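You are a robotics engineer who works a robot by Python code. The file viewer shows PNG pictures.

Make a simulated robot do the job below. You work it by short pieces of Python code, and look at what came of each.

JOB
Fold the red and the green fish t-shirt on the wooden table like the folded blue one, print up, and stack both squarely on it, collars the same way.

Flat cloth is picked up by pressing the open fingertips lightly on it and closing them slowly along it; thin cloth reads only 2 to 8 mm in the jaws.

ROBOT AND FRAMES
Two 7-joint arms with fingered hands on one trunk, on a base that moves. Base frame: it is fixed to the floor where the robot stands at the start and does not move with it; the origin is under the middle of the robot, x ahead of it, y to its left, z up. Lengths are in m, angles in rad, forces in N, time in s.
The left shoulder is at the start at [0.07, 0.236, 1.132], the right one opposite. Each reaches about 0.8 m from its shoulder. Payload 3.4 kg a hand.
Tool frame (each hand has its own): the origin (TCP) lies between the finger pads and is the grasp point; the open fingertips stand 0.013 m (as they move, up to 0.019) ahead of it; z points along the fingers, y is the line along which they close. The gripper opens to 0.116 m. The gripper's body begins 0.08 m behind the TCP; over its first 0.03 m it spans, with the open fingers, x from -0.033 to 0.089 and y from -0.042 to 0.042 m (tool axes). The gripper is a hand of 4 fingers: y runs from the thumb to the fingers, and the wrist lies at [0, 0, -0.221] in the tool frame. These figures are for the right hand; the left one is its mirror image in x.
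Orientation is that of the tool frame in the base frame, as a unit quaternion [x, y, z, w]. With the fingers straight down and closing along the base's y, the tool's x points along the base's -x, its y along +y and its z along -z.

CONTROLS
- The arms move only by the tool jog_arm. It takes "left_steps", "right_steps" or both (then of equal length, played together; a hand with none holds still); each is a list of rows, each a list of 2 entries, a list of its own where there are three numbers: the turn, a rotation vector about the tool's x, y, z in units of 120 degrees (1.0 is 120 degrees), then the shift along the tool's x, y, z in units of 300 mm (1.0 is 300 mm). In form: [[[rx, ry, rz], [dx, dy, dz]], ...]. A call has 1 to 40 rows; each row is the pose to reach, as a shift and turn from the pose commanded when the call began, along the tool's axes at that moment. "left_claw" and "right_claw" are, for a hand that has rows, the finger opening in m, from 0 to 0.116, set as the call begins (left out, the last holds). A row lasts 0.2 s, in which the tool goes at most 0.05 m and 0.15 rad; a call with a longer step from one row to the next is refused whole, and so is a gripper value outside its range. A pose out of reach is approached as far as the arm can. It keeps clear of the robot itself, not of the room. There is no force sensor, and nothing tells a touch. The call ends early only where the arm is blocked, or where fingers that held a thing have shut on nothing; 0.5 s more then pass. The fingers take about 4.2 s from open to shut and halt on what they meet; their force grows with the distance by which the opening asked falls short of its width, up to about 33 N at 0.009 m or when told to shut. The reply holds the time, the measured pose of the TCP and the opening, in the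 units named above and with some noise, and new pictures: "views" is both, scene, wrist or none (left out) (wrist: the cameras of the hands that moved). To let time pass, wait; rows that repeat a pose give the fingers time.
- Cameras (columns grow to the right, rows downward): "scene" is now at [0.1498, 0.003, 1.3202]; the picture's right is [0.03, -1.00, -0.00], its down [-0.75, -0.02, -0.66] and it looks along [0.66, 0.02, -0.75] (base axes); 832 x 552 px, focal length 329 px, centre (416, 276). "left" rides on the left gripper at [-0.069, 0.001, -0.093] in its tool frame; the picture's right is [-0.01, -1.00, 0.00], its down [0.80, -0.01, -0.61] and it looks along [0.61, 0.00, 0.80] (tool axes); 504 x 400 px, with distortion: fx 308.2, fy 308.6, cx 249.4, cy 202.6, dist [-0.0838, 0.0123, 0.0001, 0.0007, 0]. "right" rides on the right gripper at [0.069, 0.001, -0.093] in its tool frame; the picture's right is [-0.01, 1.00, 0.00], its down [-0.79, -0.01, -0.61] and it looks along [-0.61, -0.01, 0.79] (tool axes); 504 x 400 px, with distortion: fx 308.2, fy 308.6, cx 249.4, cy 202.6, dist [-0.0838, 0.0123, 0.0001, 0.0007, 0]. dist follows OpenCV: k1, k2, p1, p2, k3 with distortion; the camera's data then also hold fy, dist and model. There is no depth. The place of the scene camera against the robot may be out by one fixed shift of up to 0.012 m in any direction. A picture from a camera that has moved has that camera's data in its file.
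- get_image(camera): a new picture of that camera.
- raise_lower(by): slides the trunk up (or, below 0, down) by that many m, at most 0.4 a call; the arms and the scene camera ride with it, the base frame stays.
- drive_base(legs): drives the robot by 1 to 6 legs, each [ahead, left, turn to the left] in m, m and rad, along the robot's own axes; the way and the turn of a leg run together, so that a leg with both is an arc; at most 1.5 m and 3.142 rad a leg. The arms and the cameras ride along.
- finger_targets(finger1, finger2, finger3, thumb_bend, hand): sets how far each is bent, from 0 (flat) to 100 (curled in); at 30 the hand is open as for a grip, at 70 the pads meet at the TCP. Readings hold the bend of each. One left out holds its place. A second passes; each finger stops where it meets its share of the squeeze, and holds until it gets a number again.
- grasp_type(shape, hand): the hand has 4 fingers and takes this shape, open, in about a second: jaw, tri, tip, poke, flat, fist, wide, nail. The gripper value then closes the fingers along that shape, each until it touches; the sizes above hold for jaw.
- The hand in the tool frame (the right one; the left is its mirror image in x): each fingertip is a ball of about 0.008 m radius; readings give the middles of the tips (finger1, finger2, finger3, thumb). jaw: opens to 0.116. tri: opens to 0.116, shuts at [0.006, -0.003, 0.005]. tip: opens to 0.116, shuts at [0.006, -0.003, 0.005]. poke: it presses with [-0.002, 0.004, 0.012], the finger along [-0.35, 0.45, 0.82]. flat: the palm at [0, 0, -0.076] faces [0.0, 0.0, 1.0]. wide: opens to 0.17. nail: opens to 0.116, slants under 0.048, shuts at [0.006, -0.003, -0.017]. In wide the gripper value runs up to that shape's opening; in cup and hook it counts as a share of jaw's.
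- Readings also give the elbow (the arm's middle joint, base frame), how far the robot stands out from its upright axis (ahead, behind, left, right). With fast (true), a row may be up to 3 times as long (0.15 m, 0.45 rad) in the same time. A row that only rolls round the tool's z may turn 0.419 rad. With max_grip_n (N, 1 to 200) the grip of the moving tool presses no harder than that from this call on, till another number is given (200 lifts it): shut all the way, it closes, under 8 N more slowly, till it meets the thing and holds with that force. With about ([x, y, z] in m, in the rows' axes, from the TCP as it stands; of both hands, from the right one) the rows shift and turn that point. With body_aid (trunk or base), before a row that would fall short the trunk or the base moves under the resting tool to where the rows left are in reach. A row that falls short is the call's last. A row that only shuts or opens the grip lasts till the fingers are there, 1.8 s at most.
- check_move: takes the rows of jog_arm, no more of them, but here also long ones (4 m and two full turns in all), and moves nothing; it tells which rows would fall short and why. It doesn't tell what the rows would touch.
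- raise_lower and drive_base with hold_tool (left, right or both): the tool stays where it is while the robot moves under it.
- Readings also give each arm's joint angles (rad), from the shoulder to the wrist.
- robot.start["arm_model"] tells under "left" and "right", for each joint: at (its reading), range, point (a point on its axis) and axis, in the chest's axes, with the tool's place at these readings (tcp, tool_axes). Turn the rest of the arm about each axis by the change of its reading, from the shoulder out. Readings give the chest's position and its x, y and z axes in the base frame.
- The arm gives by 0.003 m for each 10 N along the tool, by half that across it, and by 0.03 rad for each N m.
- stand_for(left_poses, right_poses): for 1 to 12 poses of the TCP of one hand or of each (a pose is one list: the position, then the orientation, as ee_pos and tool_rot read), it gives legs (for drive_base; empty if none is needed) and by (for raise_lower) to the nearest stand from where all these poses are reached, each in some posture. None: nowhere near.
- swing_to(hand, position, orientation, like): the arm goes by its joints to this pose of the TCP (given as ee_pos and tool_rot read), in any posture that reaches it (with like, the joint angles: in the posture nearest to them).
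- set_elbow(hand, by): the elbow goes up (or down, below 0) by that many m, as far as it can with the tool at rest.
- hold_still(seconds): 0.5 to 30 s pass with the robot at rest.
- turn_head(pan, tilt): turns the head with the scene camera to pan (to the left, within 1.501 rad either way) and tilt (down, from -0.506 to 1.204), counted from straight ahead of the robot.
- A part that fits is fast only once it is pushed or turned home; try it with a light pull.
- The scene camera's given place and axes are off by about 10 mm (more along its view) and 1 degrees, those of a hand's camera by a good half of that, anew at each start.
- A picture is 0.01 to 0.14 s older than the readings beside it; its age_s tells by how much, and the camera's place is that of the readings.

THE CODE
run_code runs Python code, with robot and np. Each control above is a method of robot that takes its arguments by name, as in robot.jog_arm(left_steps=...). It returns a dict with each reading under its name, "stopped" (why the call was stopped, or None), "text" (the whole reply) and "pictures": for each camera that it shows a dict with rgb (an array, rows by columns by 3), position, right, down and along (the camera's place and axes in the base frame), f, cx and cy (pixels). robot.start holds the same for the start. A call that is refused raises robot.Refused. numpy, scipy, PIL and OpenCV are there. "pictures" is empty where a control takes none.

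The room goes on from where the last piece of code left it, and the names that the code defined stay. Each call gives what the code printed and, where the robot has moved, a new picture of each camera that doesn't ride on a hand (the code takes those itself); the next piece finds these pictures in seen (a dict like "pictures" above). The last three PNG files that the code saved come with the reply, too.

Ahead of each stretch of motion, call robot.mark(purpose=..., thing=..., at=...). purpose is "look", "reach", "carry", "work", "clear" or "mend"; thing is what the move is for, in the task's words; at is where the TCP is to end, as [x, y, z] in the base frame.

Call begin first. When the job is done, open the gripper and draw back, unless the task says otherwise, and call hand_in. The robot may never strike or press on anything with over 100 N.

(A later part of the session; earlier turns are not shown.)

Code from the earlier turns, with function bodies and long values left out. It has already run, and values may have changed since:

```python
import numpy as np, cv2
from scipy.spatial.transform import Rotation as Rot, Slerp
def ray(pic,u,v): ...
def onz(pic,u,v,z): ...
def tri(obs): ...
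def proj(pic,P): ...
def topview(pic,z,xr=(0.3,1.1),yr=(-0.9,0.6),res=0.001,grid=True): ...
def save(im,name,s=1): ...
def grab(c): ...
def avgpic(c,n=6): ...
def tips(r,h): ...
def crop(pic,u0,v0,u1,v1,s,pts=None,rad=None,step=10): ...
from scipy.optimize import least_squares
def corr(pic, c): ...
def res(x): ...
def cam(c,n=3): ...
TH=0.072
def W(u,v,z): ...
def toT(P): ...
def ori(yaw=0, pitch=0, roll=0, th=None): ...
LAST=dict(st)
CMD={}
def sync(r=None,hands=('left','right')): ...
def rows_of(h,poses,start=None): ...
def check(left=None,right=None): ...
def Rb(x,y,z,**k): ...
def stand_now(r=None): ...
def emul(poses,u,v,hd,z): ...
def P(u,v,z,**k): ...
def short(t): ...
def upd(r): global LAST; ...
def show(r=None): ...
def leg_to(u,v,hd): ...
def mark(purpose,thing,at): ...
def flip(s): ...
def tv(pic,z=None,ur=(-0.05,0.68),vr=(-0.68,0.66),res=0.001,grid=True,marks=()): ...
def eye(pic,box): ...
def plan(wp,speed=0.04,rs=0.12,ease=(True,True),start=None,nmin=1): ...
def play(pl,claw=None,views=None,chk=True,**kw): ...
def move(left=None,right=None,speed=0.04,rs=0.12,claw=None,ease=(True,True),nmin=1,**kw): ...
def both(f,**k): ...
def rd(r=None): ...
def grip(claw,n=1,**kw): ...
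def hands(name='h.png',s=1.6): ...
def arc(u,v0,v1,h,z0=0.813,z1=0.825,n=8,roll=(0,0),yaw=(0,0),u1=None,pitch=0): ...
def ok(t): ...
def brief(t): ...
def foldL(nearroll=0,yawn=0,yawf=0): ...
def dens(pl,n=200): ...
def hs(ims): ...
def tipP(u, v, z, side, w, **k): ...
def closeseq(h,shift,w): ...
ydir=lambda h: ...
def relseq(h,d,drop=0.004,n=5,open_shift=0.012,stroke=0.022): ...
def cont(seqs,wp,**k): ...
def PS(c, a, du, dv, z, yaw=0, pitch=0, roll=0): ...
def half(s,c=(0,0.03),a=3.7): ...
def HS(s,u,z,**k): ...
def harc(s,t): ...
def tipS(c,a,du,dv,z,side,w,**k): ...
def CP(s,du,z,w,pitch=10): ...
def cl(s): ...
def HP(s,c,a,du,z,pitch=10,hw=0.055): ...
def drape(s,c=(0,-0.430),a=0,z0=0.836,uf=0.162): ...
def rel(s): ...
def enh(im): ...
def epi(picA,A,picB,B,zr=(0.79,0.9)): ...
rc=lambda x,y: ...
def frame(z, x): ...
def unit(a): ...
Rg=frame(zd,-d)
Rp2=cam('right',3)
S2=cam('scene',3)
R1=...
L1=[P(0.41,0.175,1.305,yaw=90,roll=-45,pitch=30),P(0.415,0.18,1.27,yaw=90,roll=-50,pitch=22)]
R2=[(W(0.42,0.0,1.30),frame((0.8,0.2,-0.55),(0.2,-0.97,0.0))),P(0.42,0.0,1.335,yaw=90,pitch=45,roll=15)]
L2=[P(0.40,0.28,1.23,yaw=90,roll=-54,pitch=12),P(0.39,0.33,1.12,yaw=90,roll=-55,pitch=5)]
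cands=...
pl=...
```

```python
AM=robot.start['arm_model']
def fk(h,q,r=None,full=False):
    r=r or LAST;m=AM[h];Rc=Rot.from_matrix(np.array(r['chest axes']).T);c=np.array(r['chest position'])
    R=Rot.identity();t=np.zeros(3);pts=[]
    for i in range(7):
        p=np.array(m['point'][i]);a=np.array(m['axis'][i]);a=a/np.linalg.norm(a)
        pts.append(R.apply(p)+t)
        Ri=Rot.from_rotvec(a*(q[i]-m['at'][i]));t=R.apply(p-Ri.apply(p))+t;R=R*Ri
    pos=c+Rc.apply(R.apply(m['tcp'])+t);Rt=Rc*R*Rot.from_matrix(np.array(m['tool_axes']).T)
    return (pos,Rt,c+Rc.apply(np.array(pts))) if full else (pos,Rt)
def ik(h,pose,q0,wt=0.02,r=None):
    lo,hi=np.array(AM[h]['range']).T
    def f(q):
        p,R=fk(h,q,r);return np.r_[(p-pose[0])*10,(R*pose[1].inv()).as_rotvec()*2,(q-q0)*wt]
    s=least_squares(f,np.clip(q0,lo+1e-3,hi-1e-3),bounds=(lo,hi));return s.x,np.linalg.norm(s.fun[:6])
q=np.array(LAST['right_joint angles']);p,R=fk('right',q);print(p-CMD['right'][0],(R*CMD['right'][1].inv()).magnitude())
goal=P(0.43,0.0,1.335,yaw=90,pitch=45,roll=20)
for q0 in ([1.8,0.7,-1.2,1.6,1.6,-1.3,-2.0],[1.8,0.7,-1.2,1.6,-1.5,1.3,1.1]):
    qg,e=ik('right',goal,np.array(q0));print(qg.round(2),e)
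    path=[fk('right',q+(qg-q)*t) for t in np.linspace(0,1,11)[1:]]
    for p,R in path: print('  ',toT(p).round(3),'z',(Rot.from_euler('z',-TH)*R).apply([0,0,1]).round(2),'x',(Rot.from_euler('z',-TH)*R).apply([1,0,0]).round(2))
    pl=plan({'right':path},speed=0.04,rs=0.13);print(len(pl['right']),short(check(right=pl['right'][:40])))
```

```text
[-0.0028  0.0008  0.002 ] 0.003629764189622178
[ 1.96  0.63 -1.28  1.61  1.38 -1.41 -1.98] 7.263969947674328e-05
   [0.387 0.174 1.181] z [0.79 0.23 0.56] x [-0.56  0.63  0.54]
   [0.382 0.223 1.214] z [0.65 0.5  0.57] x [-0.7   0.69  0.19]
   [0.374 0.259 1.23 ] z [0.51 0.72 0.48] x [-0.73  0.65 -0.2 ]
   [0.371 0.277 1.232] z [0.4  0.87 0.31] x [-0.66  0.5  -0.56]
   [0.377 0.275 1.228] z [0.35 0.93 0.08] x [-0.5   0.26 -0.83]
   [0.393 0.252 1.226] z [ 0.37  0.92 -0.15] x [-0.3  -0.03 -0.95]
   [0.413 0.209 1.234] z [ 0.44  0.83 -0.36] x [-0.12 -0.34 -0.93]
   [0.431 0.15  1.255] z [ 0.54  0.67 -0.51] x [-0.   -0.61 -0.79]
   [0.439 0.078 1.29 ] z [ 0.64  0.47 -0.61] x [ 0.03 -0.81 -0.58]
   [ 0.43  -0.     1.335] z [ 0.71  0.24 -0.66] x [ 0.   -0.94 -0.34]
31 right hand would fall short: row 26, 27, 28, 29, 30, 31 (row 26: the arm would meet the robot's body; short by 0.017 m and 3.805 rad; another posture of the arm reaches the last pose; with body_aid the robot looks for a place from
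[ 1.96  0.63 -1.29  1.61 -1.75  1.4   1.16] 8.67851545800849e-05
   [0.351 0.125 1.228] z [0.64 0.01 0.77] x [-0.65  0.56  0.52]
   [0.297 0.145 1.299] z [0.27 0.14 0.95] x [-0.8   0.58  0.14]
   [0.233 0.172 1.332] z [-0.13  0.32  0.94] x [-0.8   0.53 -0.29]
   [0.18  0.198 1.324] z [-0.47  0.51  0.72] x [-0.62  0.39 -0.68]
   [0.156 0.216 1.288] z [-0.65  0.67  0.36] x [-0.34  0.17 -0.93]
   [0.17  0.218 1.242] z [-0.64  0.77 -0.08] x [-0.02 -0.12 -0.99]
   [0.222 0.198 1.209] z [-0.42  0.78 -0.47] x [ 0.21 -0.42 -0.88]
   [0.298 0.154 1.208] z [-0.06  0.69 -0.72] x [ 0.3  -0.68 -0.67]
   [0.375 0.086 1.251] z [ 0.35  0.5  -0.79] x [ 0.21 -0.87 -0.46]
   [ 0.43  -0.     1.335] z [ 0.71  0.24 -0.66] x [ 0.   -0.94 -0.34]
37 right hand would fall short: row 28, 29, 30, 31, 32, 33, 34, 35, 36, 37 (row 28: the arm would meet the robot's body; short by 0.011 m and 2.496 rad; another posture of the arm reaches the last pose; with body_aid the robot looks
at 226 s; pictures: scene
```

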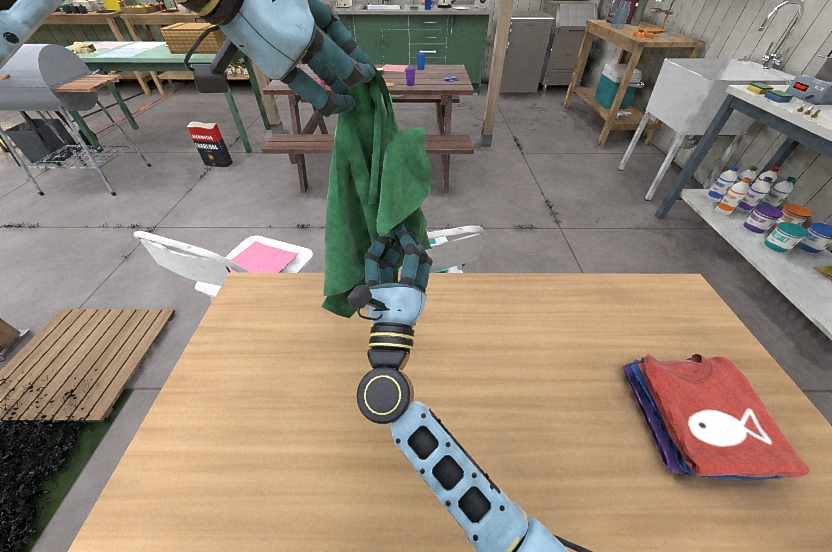

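```python
R1=[(W(0.385,0.10,1.16),frame((0.78,0.52,0.33),(-0.58,0.5,0.62)))]
L1=[P(0.46,0.25,1.23,yaw=90,roll=-48,pitch=22)]
R2=[(W(0.39,0.06,1.20),frame((0.45,0.88,0.05),(-0.87,0.45,-0.1))),(W(0.405,0.03,1.25),frame((0.35,0.87,-0.33),(-0.35,-0.2,-0.9))),(W(0.42,0.01,1.30),frame((0.54,0.64,-0.54),(0,-0.62,-0.78))),P(0.43,0.0,1.335,yaw=90,pitch=45,roll=25)]
L2=[P(0.455,0.29,1.22,yaw=90,roll=-50,pitch=18),P(0.43,0.35,1.18,yaw=90,roll=-54,pitch=10),P(0.41,0.37,1.14,yaw=90,roll=-55,pitch=5),P(0.41,0.37,1.12,yaw=90,roll=-55,pitch=3)]
pl=plan({'left':L1+L2,'right':R1+R2},speed=0.035,rs=0.135);print(len(pl['left']),short(check(**{h:v[:40] for h,v in pl.items()})))
```

```text
31 right hand would fall short: row 27, 28, 29, 30, 31 (row 27: the arm would meet the robot's body; short by 0.002 m and 1.047 rad; another posture of the arm reaches the last pose; with body_aid the robot looks for a place from whi
at 226 s; pictures: scene
```

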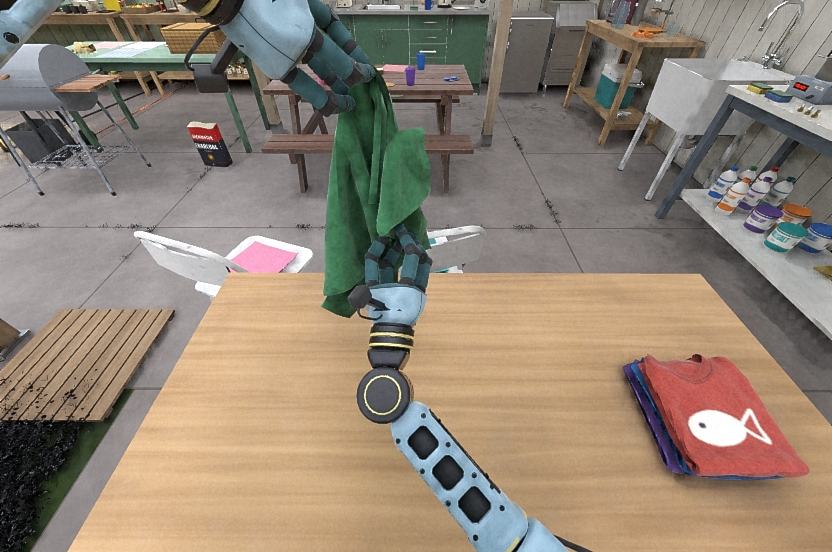

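```python
mark('work','green t-shirt: hang it from the shoulder',W(0.43,0.0,1.335))
r=upd(robot.set_elbow(hand='right',by=0.14));print(r['text'][:200]);show();print(toT(np.array(LAST['right_elbow'])))
pl=plan({'left':L1+L2,'right':R1+R2},speed=0.035,rs=0.135);print(len(pl['left']),short(check(**{h:v[:40] for h,v in pl.items()})))
wpA=[(W(0.39,0.07,1.19),frame((0.92,0.3,0.2),(-0.2,0.0,0.98))),(W(0.405,0.02,1.255),frame((0.87,0.42,-0.25),(0.4,-0.7,0.5))),(W(0.42,0.0,1.30),frame((0.75,0.35,-0.55),(0.3,-0.95,-0.1))),P(0.43,0.0,1.335,yaw=90,pitch=45,roll=25)]
pl=plan({'right':wpA},speed=0.035,rs=0.135);print(len(pl['right']),short(check(**pl)))
```

```text
t: 228.1
left_ee_pos: [0.7722, 0.0335, 1.3298]
left_tool_rot: [0.726, -0.535, 0.433, 0.016]
left_grip_width: 0.0
left_shape: jaw
left_bend: [69.0, 73.0, 67.0, 70.0]
left_fingertips: [[-0.0192, 0.0096,
left T [0.3989 0.1622 1.3298] err [-0.0013  0.0021 -0.0002] rot err 0.004 w 0.0 bend [69.0, 73.0, 67.0, 70.0] q [ 1.84  0.74 -1.16  1.71 -1.55  1.27  1.31]
right T [0.3827 0.1167 1.1272] err [ 0.0001  0.0007 -0.0006] rot err 0.007 w 0.0 bend [70.0, 69.0, 70.0, 70.0] q [ 1.14  0.18 -1.81  1.67  2.22  1.76 -0.28]
t 228.1 stand [-0.1463  0.098   1.2341] hd -0.4
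[ 0.1647 -0.1633  1.114 ]
31 right hand would fall short: row 27, 28, 29, 30, 31 (row 27: the arm would meet the robot's body; short by 0.002 m and 1.047 rad; another posture of the arm reaches the last pose; with body_aid the robot looks for a place from whi
25 right hand would fall short: row 9, 10, 11, 12, 13, 14, 15, 16, 17, 18, 19, 20, 21, 22, 23, 24, 25 (row 9: joint 5 at its end (1 is at the shoulder); short by 0.008 m and 0.105 rad; another posture of the arm reaches the last pose
at 228 s; pictures: scene
```

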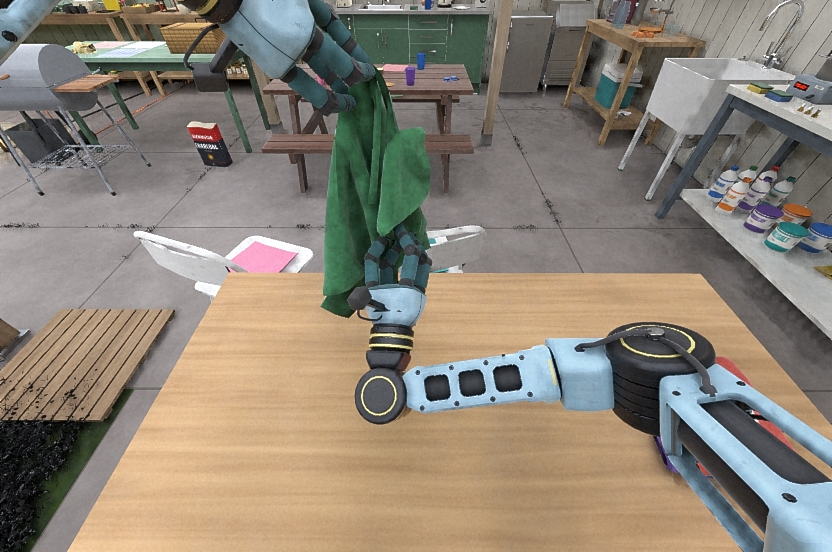

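```python
def rows_of(h,poses,start=None):
    p0,R0=start or CMD[h];out=[];prev=np.zeros(3)
    for p,R in poses:
        rv=(R0.inv()*R).as_rotvec();n=np.linalg.norm(rv)
        if n>1e-6:
            alt=rv*(n-2*np.pi)/n
            if np.linalg.norm(alt-prev)<np.linalg.norm(rv-prev): rv=alt
        prev=rv
        out.append([[round(float(a),6) for a in rv/np.radians(120)],[round(float(a),6) for a in R0.inv().apply(np.asarray(p)-p0)/0.3]])
    return out
pl=plan({'left':L1+L2,'right':R1+R2},speed=0.035,rs=0.135);print(len(pl['left']),short(check(**{h:v[:40] for h,v in pl.items()})))
q=np.array(LAST['right_joint angles'])
for ps in pl['right'][::3]:
    q,e=ik('right',ps,q);print(q.round(2),round(e,3))
```

```text
31 every row is in reach
[ 1.17  0.23 -1.82  1.72  2.24  1.71 -0.28] 0.0
[ 1.38  0.53 -1.94  1.98  2.24  1.33 -0.24] 0.0
[ 1.61  0.76 -2.05  2.05  2.1   0.92 -0.18] 0.0
[ 1.84  0.89 -2.16  2.01  1.74  0.61 -0.02] 0.0
[ 2.17  0.84 -2.41  1.92  1.29  0.55  0.28] 0.0
[ 2.33  0.77 -2.53  1.84  1.03  0.6   0.27] 0.0
[ 2.44  0.72 -2.57  1.78  0.76  0.6   0.23] 0.0
[ 2.53  0.69 -2.57  1.73  0.47  0.58  0.22] 0.0
[ 2.68  0.62 -2.57  1.71  0.06  0.53  0.4 ] 0.0
[ 2.81  0.49 -2.57  1.68 -0.38  0.54  0.67] 0.0
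[ 2.88  0.35 -2.57  1.64 -0.65  0.61  0.86] 0.0
at 228 s; pictures: scene
```

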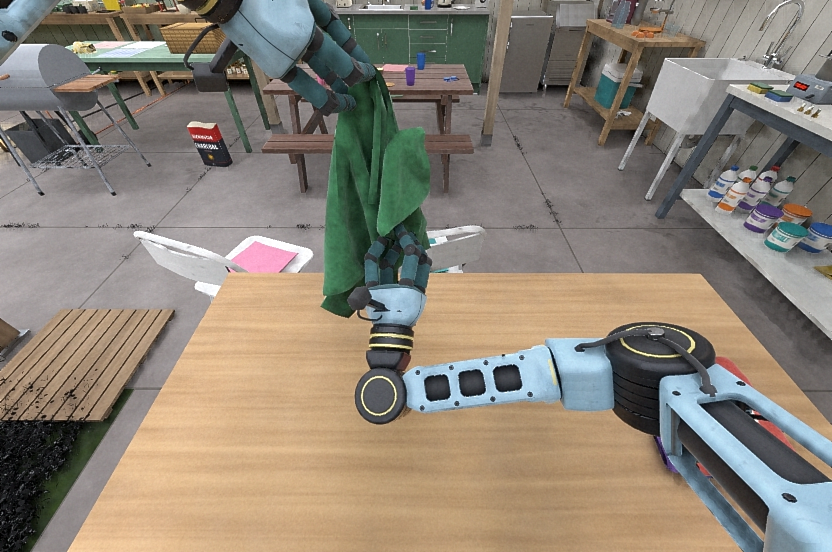

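```python
pl=plan({'left':L1,'right':R1},speed=0.03,rs=0.12);r=play(pl)
pl=plan({'left':L2,'right':R2},speed=0.035,rs=0.13)
pl={h:[CMD[h]]*2+v for h,v in pl.items()}
r=play(pl,claw={'left':0.085});show()
S=cam('scene',8);Lp=cam('left',8)
save(hs([crop(S,330,50,560,380,4),enh(crop(S,330,50,560,380,4))]),'a.png')
L180=np.ascontiguousarray(crop(Lp,110,0,390,400,3,step=0)[::-1,::-1]);save(hs([L180,enh(L180)]),'b.png')
```

```text
left T [0.4091 0.3701 1.1199] err [-0.0009  0.0001 -0.0001] rot err 0.006 w 0.0861 bend [40.0, 40.0, 40.0, 41.0] q [ 1.29  0.98 -1.04  1.11 -0.89  1.57  0.19]
right T [0.4303 0.0005 1.3348] err [ 0.0002  0.0006 -0.0002] rot err 0.006 w 0.0 bend [70.0, 70.0, 70.0, 70.0] q [ 2.65  0.57 -2.19  1.65 -1.14  0.84  1.14]
t 239.4 stand [-0.1464  0.0979  1.2338] hd -0.4
at 240 s; pictures: scene, a.png, b.png
```

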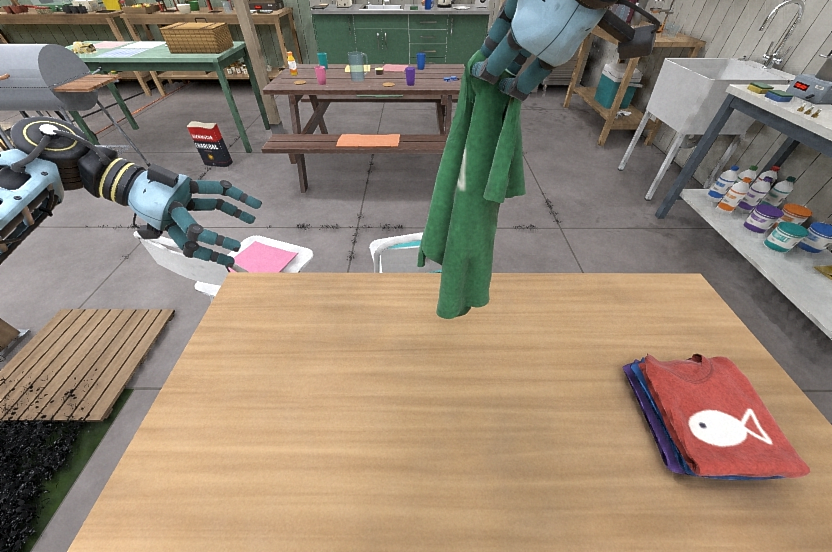

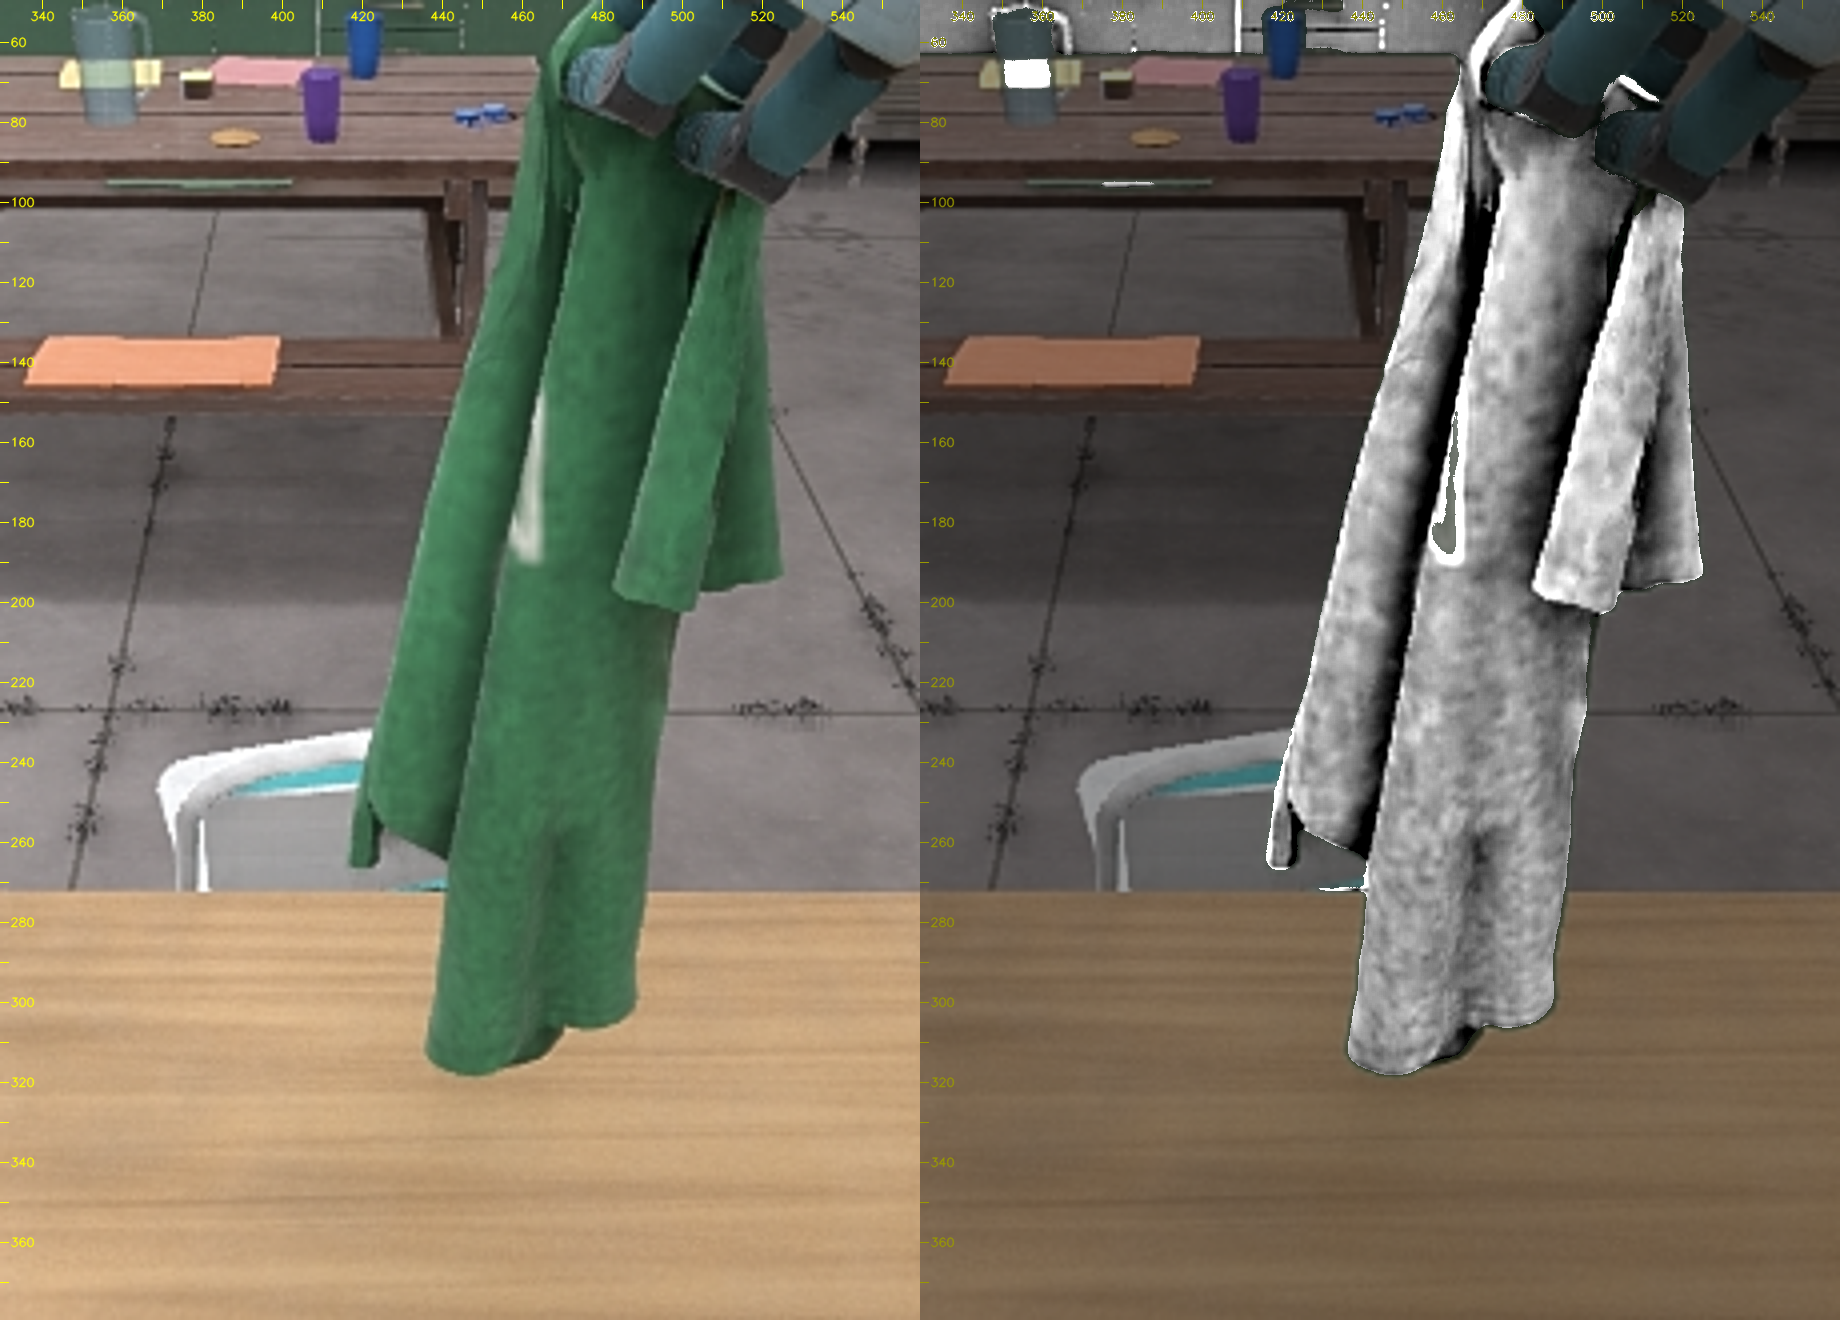

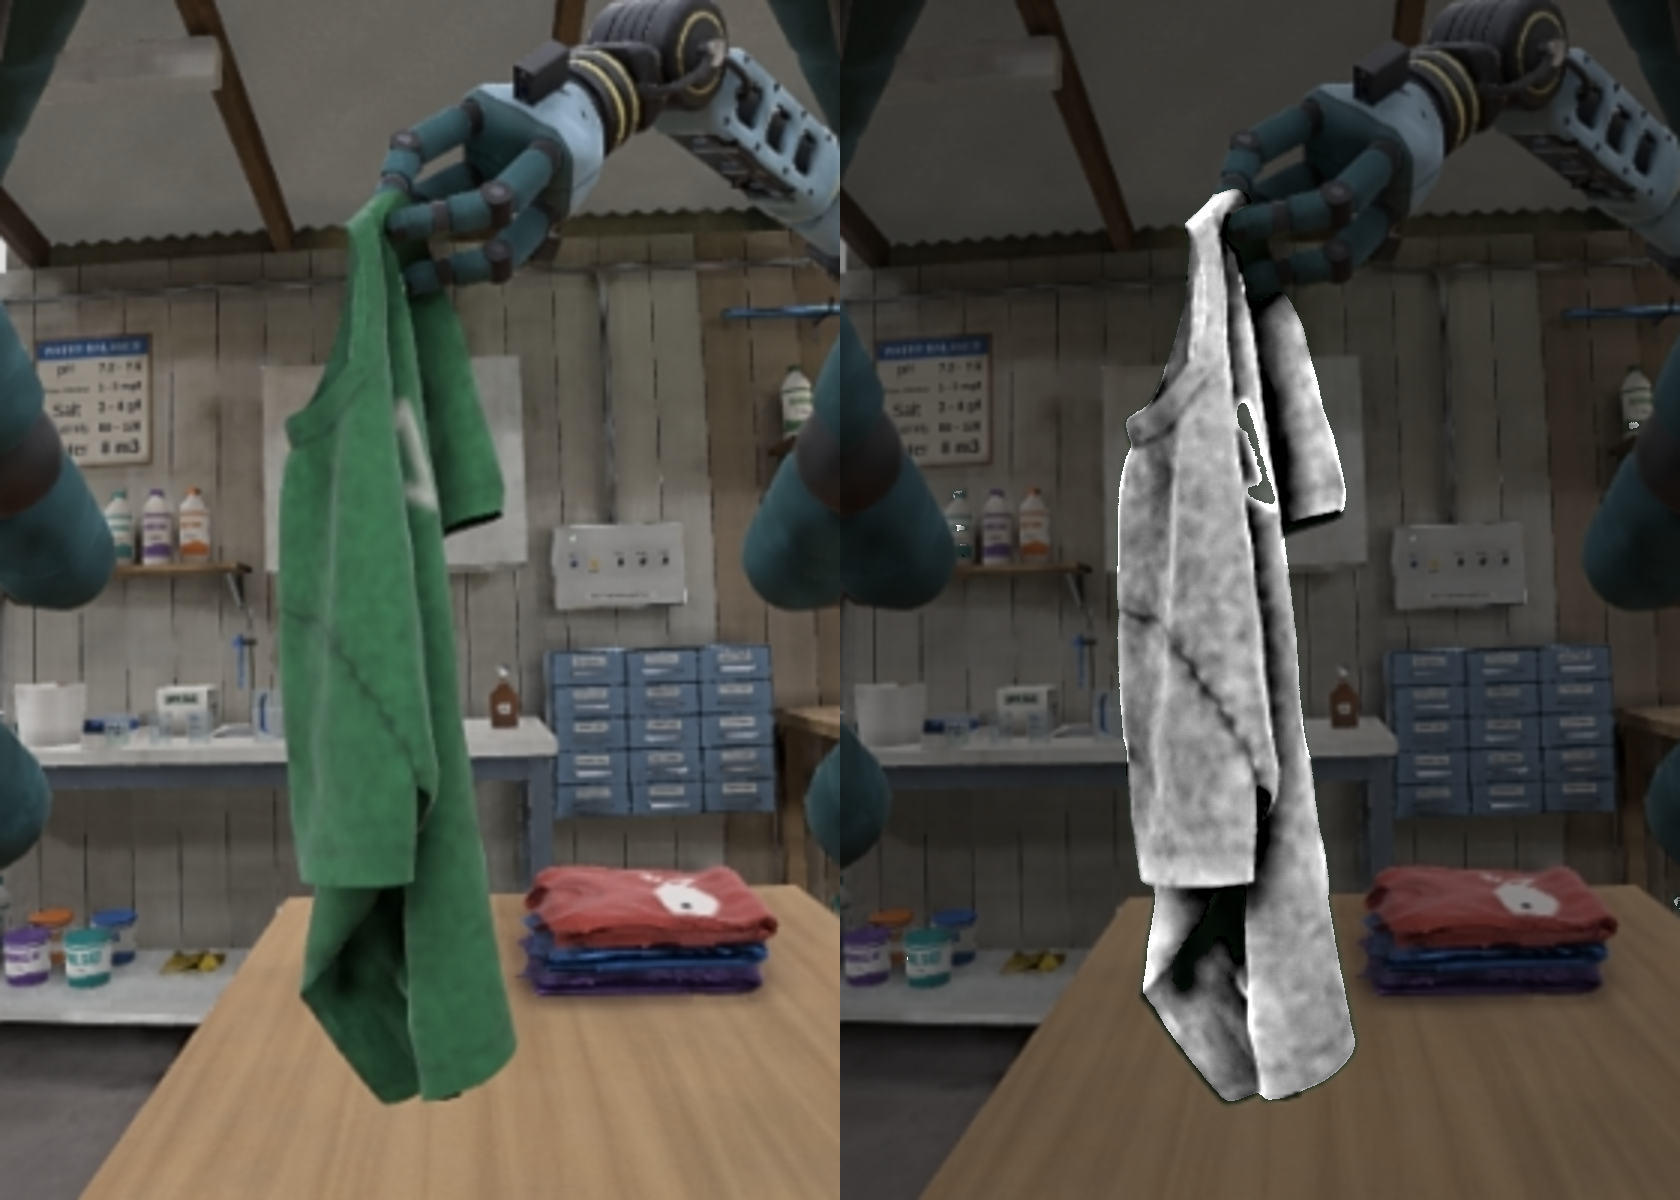

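```python
mark('work','green t-shirt: turn the free shoulder to the left hand',W(0.36,0.02,1.315))
r=move(right=[P(0.40,0.007,1.325,yaw=140,pitch=30,roll=22),P(0.375,0.015,1.318,yaw=190,pitch=20,roll=17),P(0.36,0.02,1.315,yaw=235,pitch=15,roll=15)],rs=0.13);
upd(robot.hold_still(seconds=1.0));show()
S=cam('scene',8);Lp=cam('left',8)
save(hs([crop(S,360,60,560,380,4),enh(crop(S,360,60,560,380,4))]),'a.png')
L180=np.ascontiguousarray(crop(Lp,110,0,390,400,3,step=0)[::-1,::-1]);save(hs([L180,enh(L180)]),'b.png')
```

```text
left T [0.4093 0.3706 1.1201] err [-0.0007  0.0006  0.0001] rot err 0.006 w 0.0861 bend [40.0, 40.0, 40.0, 41.0] q [ 1.29  0.98 -1.04  1.11 -0.89  1.57  0.18]
right T [0.3606 0.0209 1.3155] err [0.0006 0.001  0.0005] rot err 0.003 w 0.0 bend [68.0, 71.0, 70.0, 73.0] q [ 2.28  0.48 -1.67  1.33 -1.05  1.57 -1.58]
t 246.8 stand [-0.1462  0.0981  1.2343] hd -0.4
at 258 s; pictures: scene, a.png, b.png
```

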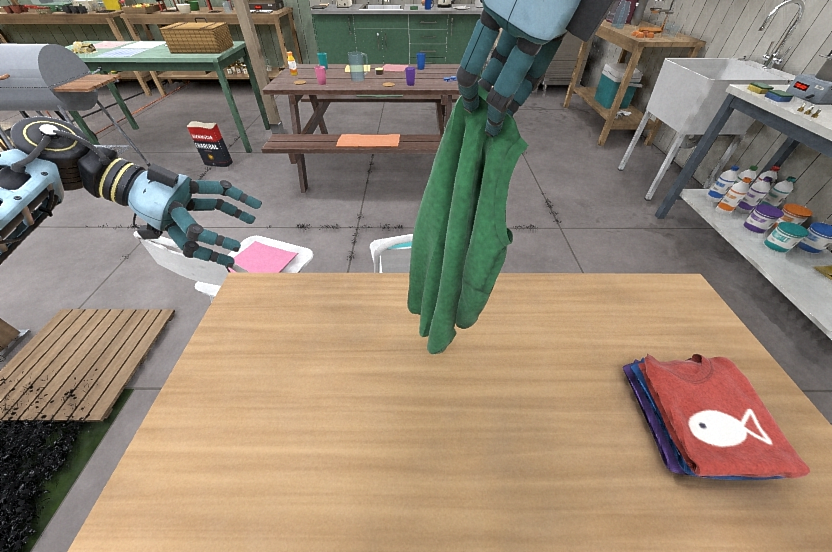

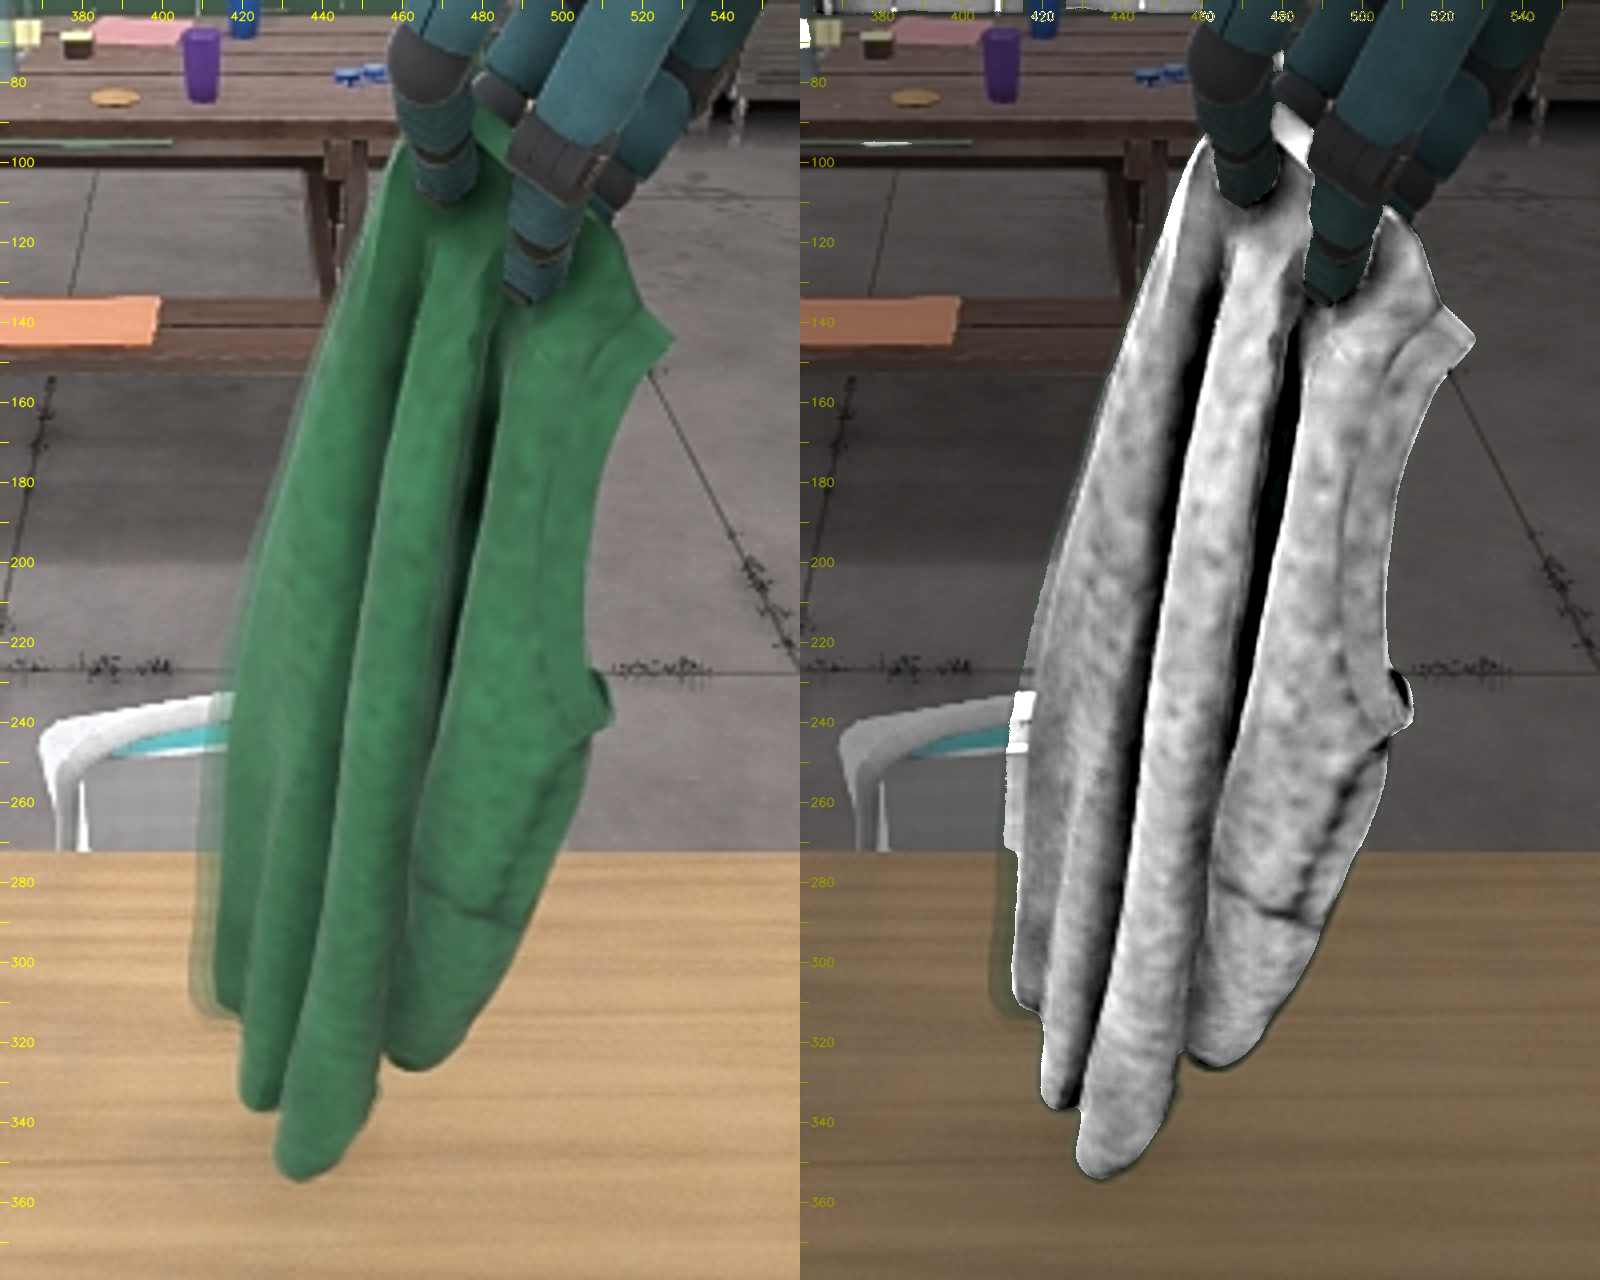

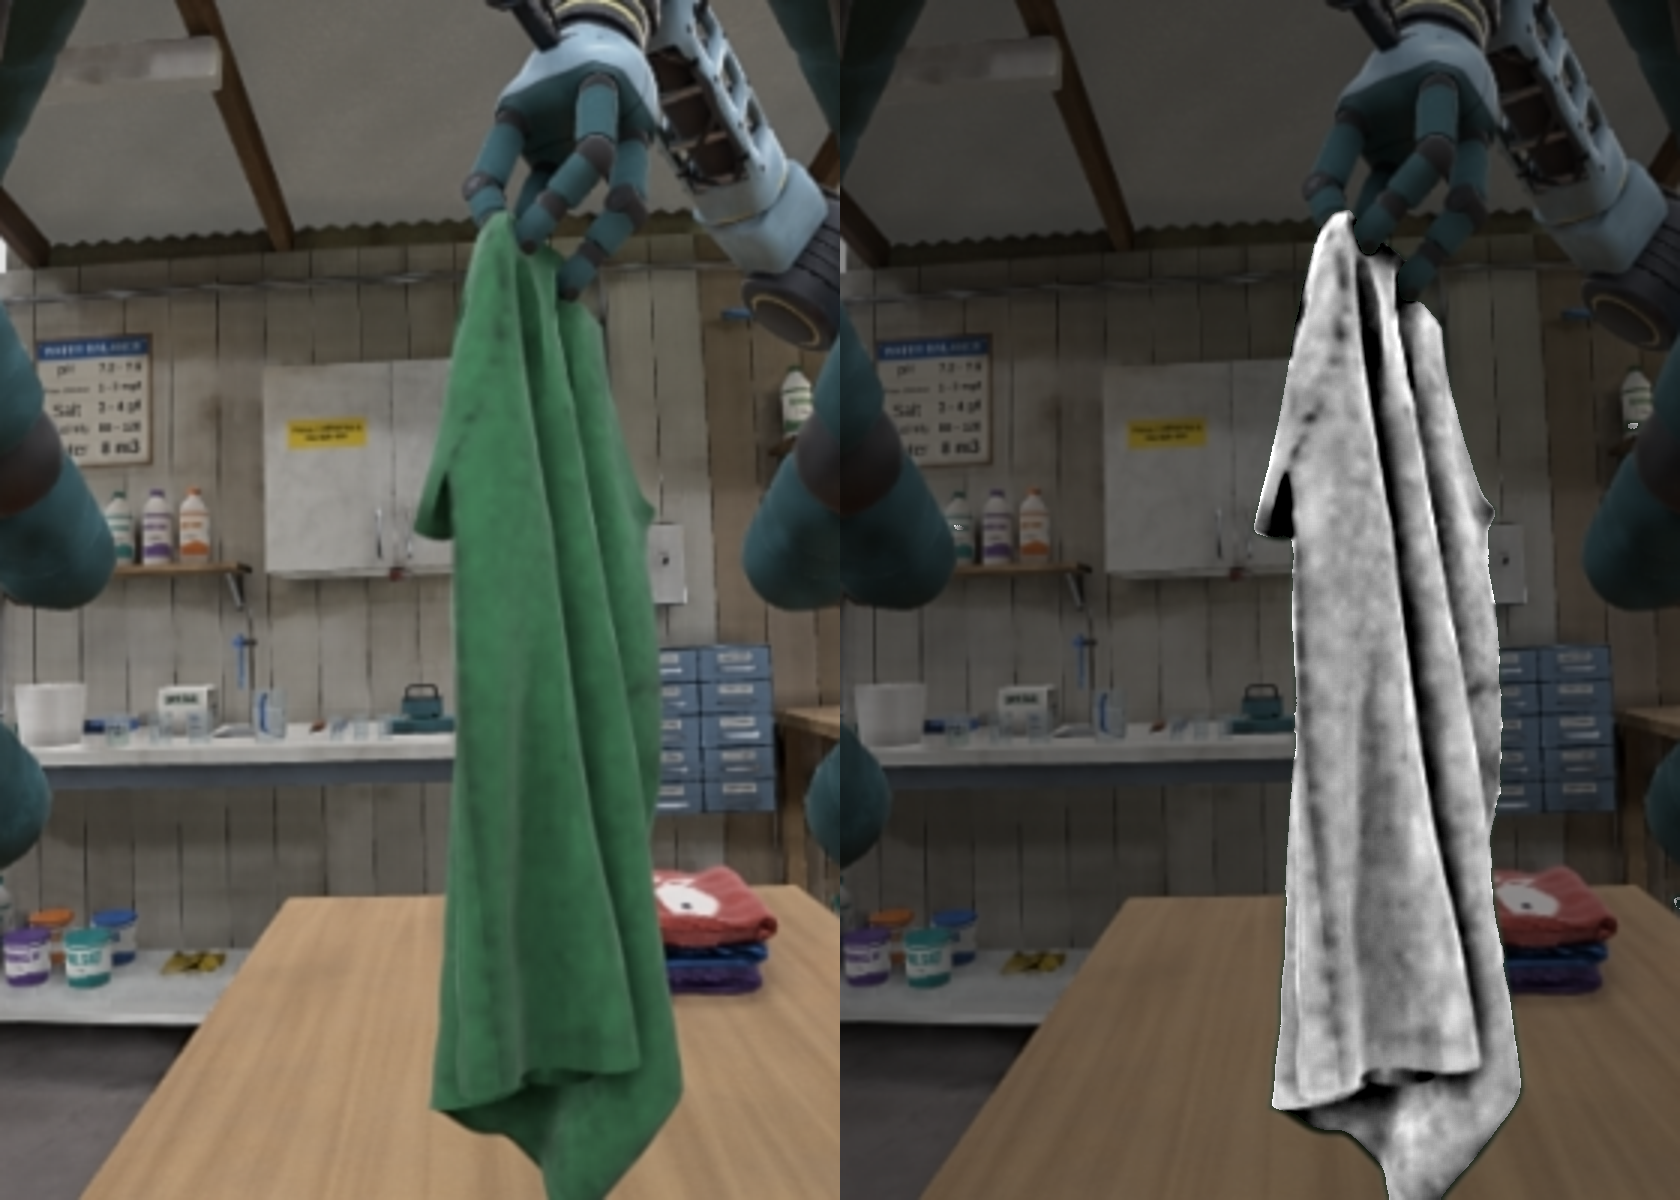

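```python
S=cam('scene',6);Lp=cam('left',6)
lc=lambda x,y:(389.33-x/3,399.33-y/3)
F={}
for nm,a,b in (('N2',(512,239),(655,513)),('seamEdge',(490,292),(660,690)),('seamIn',(464,282),(631,685))):
    p,e=tri([(S,*a),(Lp,*lc(*b))]);F[nm]=toT(p);print(nm,toT(p),e)
dd=F['seamEdge']-F['seamIn'];print(np.degrees(np.arctan2(dd[1],dd[0])))
```

```text
N2 [ 0.3017 -0.0215  1.1868] [0.0011, 0.0011]
seamEdge [ 0.3043 -0.0114  1.0909] [0.0, 0.0]
seamIn [0.3238 0.0231 1.0941] [0.0026, 0.0026]
-119.48992007968573
at 270 s; pictures: none, as the robot has not moved
```

```python
R0=CMD['right'][1];Rz=lambda a:Rot.from_euler('z',a,degrees=True)
zl=unit((0.72,-0.69,0.0));Rl=frame(zl,(0,0,1));El=np.array([0.364,0.032,1.122])
mark('reach','green t-shirt other shoulder',W(*El))
r=move(right=[(W(0.37,-0.005,1.322),Rz(-52)*R0),(W(0.38,-0.03,1.33),Rz(-105)*R0)],left=[(W(0.34,0.22,1.12),frame((0.4,-0.88,-0.25),(0,-0.3,1))),(W(*(El-0.085*zl)),Rl)],rs=0.11,claw={'left':0.05});show()
S=cam('scene',2);Lp=cam('left',2);S=cam('scene',4);Lp=cam('left',4)
save(hs([crop(S,400,60,600,380,3),np.ascontiguousarray(crop(Lp,0,0,504,400,2,step=0)[::-1,::-1])]),'a.png')
```

```text
left T [0.3014 0.0906 1.1223] err [-0.0012 -0.0003  0.0003] rot err 0.002 w 0.0489 bend [53.0, 53.0, 53.0, 53.0] q [ 1.57  0.9  -2.03  2.42 -0.63 -0.86  0.4 ]
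right T [ 0.3804 -0.0289  1.3304] err [0.0003 0.0011 0.0004] rot err 0.002 w 0.0 bend [67.0, 71.0, 70.0, 74.0] q [ 2.42  0.06 -2.06  0.87 -1.07  1.91 -0.07]
t 275.2 stand [-0.1468  0.0977  1.235 ] hd -0.4
at 284 s; pictures: scene, a.png
```

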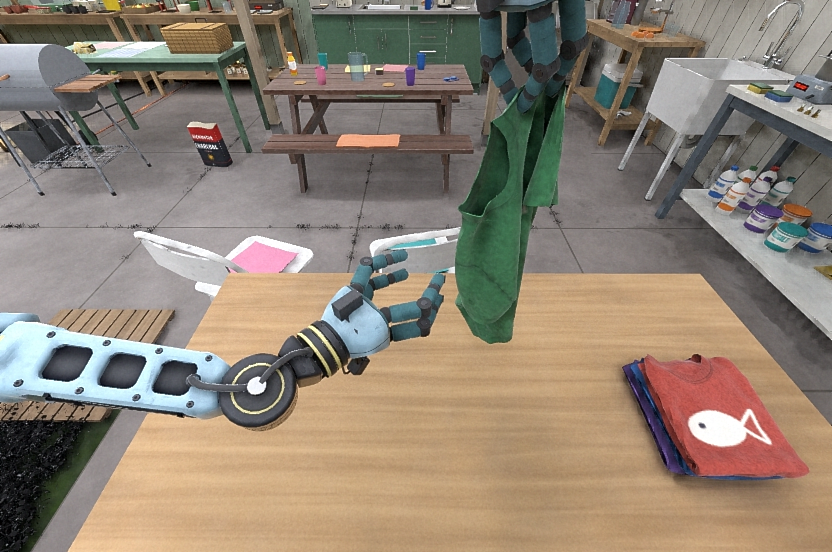

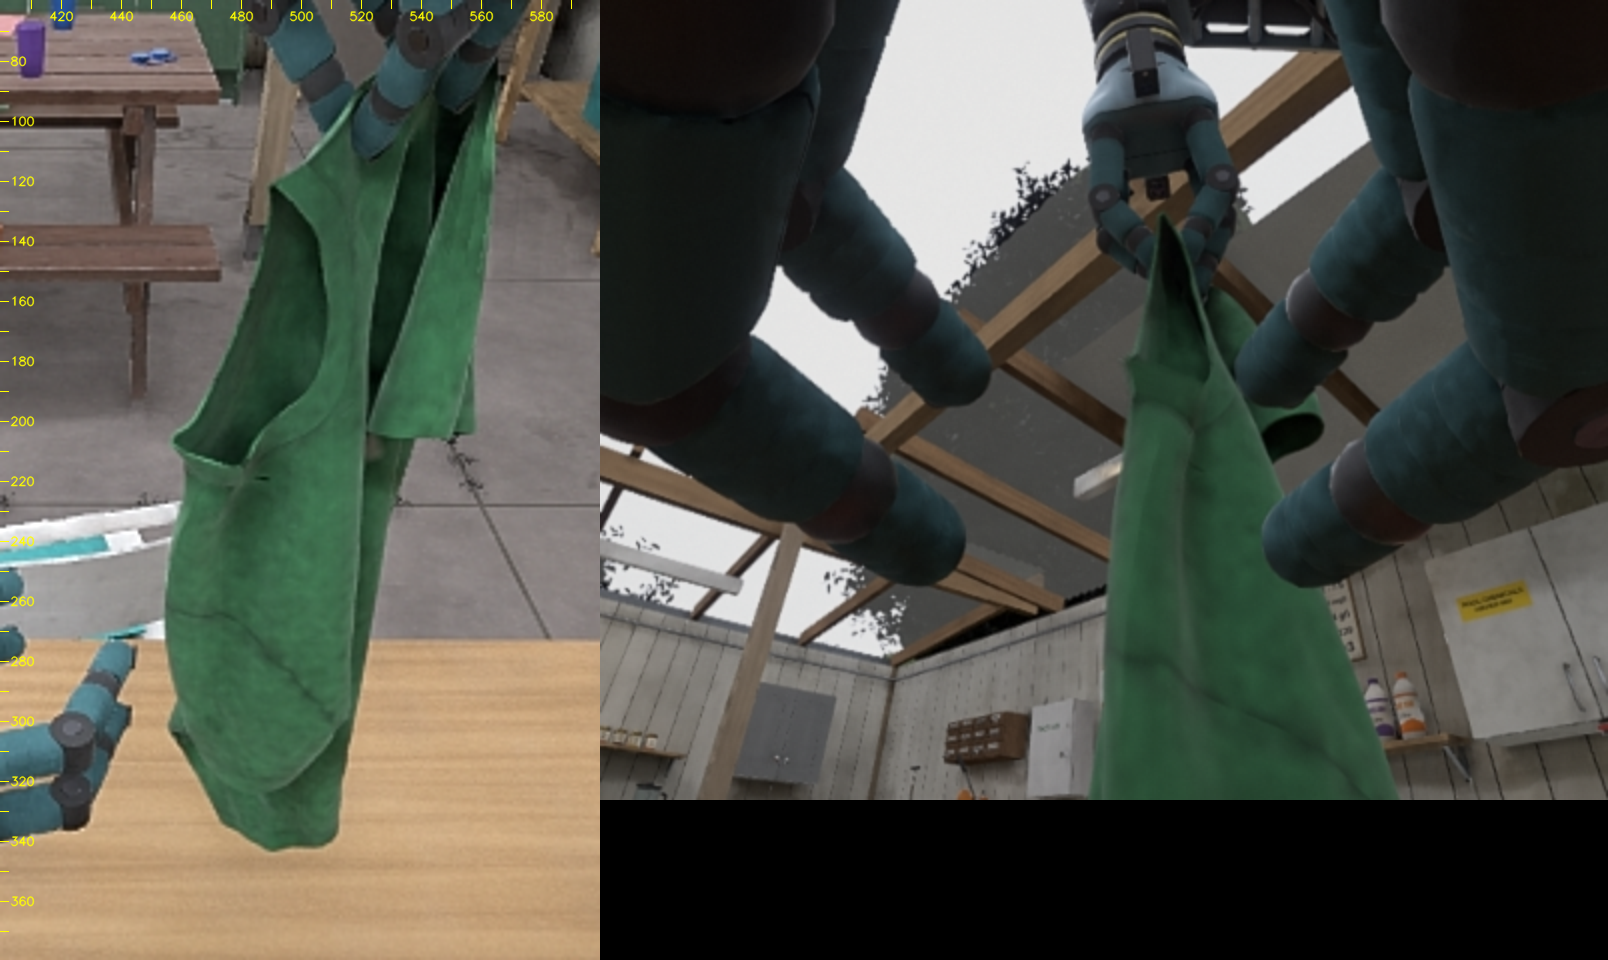

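```python
lc2=lambda x,y:(503.25-(x-600)/2,399.25-y/2)
for nm,a,b in (('seamL',(456,262),(1110,658)),('seamM',(467,264),(1145,660)),('seamR',(477,266),(1175,672)),('neckL',(458,206),(1128,360)),('neckR',(483,215),(1205,385)),('seamlow',(503,291),(1320,750))):
    p,e=tri([(S,*a),(Lp,*lc2(*b))]);F[nm]=toT(p);print(nm,toT(p),e,'tool',CMD['left'][1].inv().apply(p-CMD['left'][0]))
```

```text
seamL [0.3586 0.0359 1.1022] [0.0045, 0.0045] tool [-0.0198  0.0009  0.0784]
seamM [0.3566 0.0213 1.1028] [0.007, 0.007] tool [-0.0192  0.0129  0.0871]
seamR [0.3562 0.0071 1.1011] [0.0087, 0.0087] tool [-0.0209  0.0234  0.0966]
neckL [0.3521 0.0397 1.2015] [0.0002, 0.0002] tool [0.0795 0.0027 0.0711]
neckR [0.3395 0.0107 1.1982] [0.0022, 0.0022] tool [0.0762 0.0323 0.0821]
seamlow [ 0.3313 -0.0309  1.0794] [0.0123, 0.0123] tool [-0.0426  0.0681  0.1049]
at 284 s; pictures: none, as the robot has not moved
```

```python
S=cam('scene',6);Lp=cam('left',6)
a=crop(S,440,180,540,330,6);b=np.ascontiguousarray(crop(Lp,90,0,290,260,4,step=0)[::-1,::-1])
# epipolar curves of three scene seam points in the hand picture
for (u,v),col in (((456,262),(255,0,255)),((476,265),(255,255,0)),((503,291),(0,255,255))):
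    o,dd=ray(S,u,v);cv2.circle(a,(int((u-440+.5)*6),int((v-180+.5)*6)),3,col,-1)
    for t in np.arange(0.42,0.54,0.005):
        uv=proj(Lp,o+dd*t);cv2.circle(b,(int((289.5-uv[0])*4),int((259.5-uv[1])*4)),2,col,-1)
save(hs([a,b,enh(b)]),'a.png')
```

```text
at 295 s; pictures: none, as the robot has not moved
```

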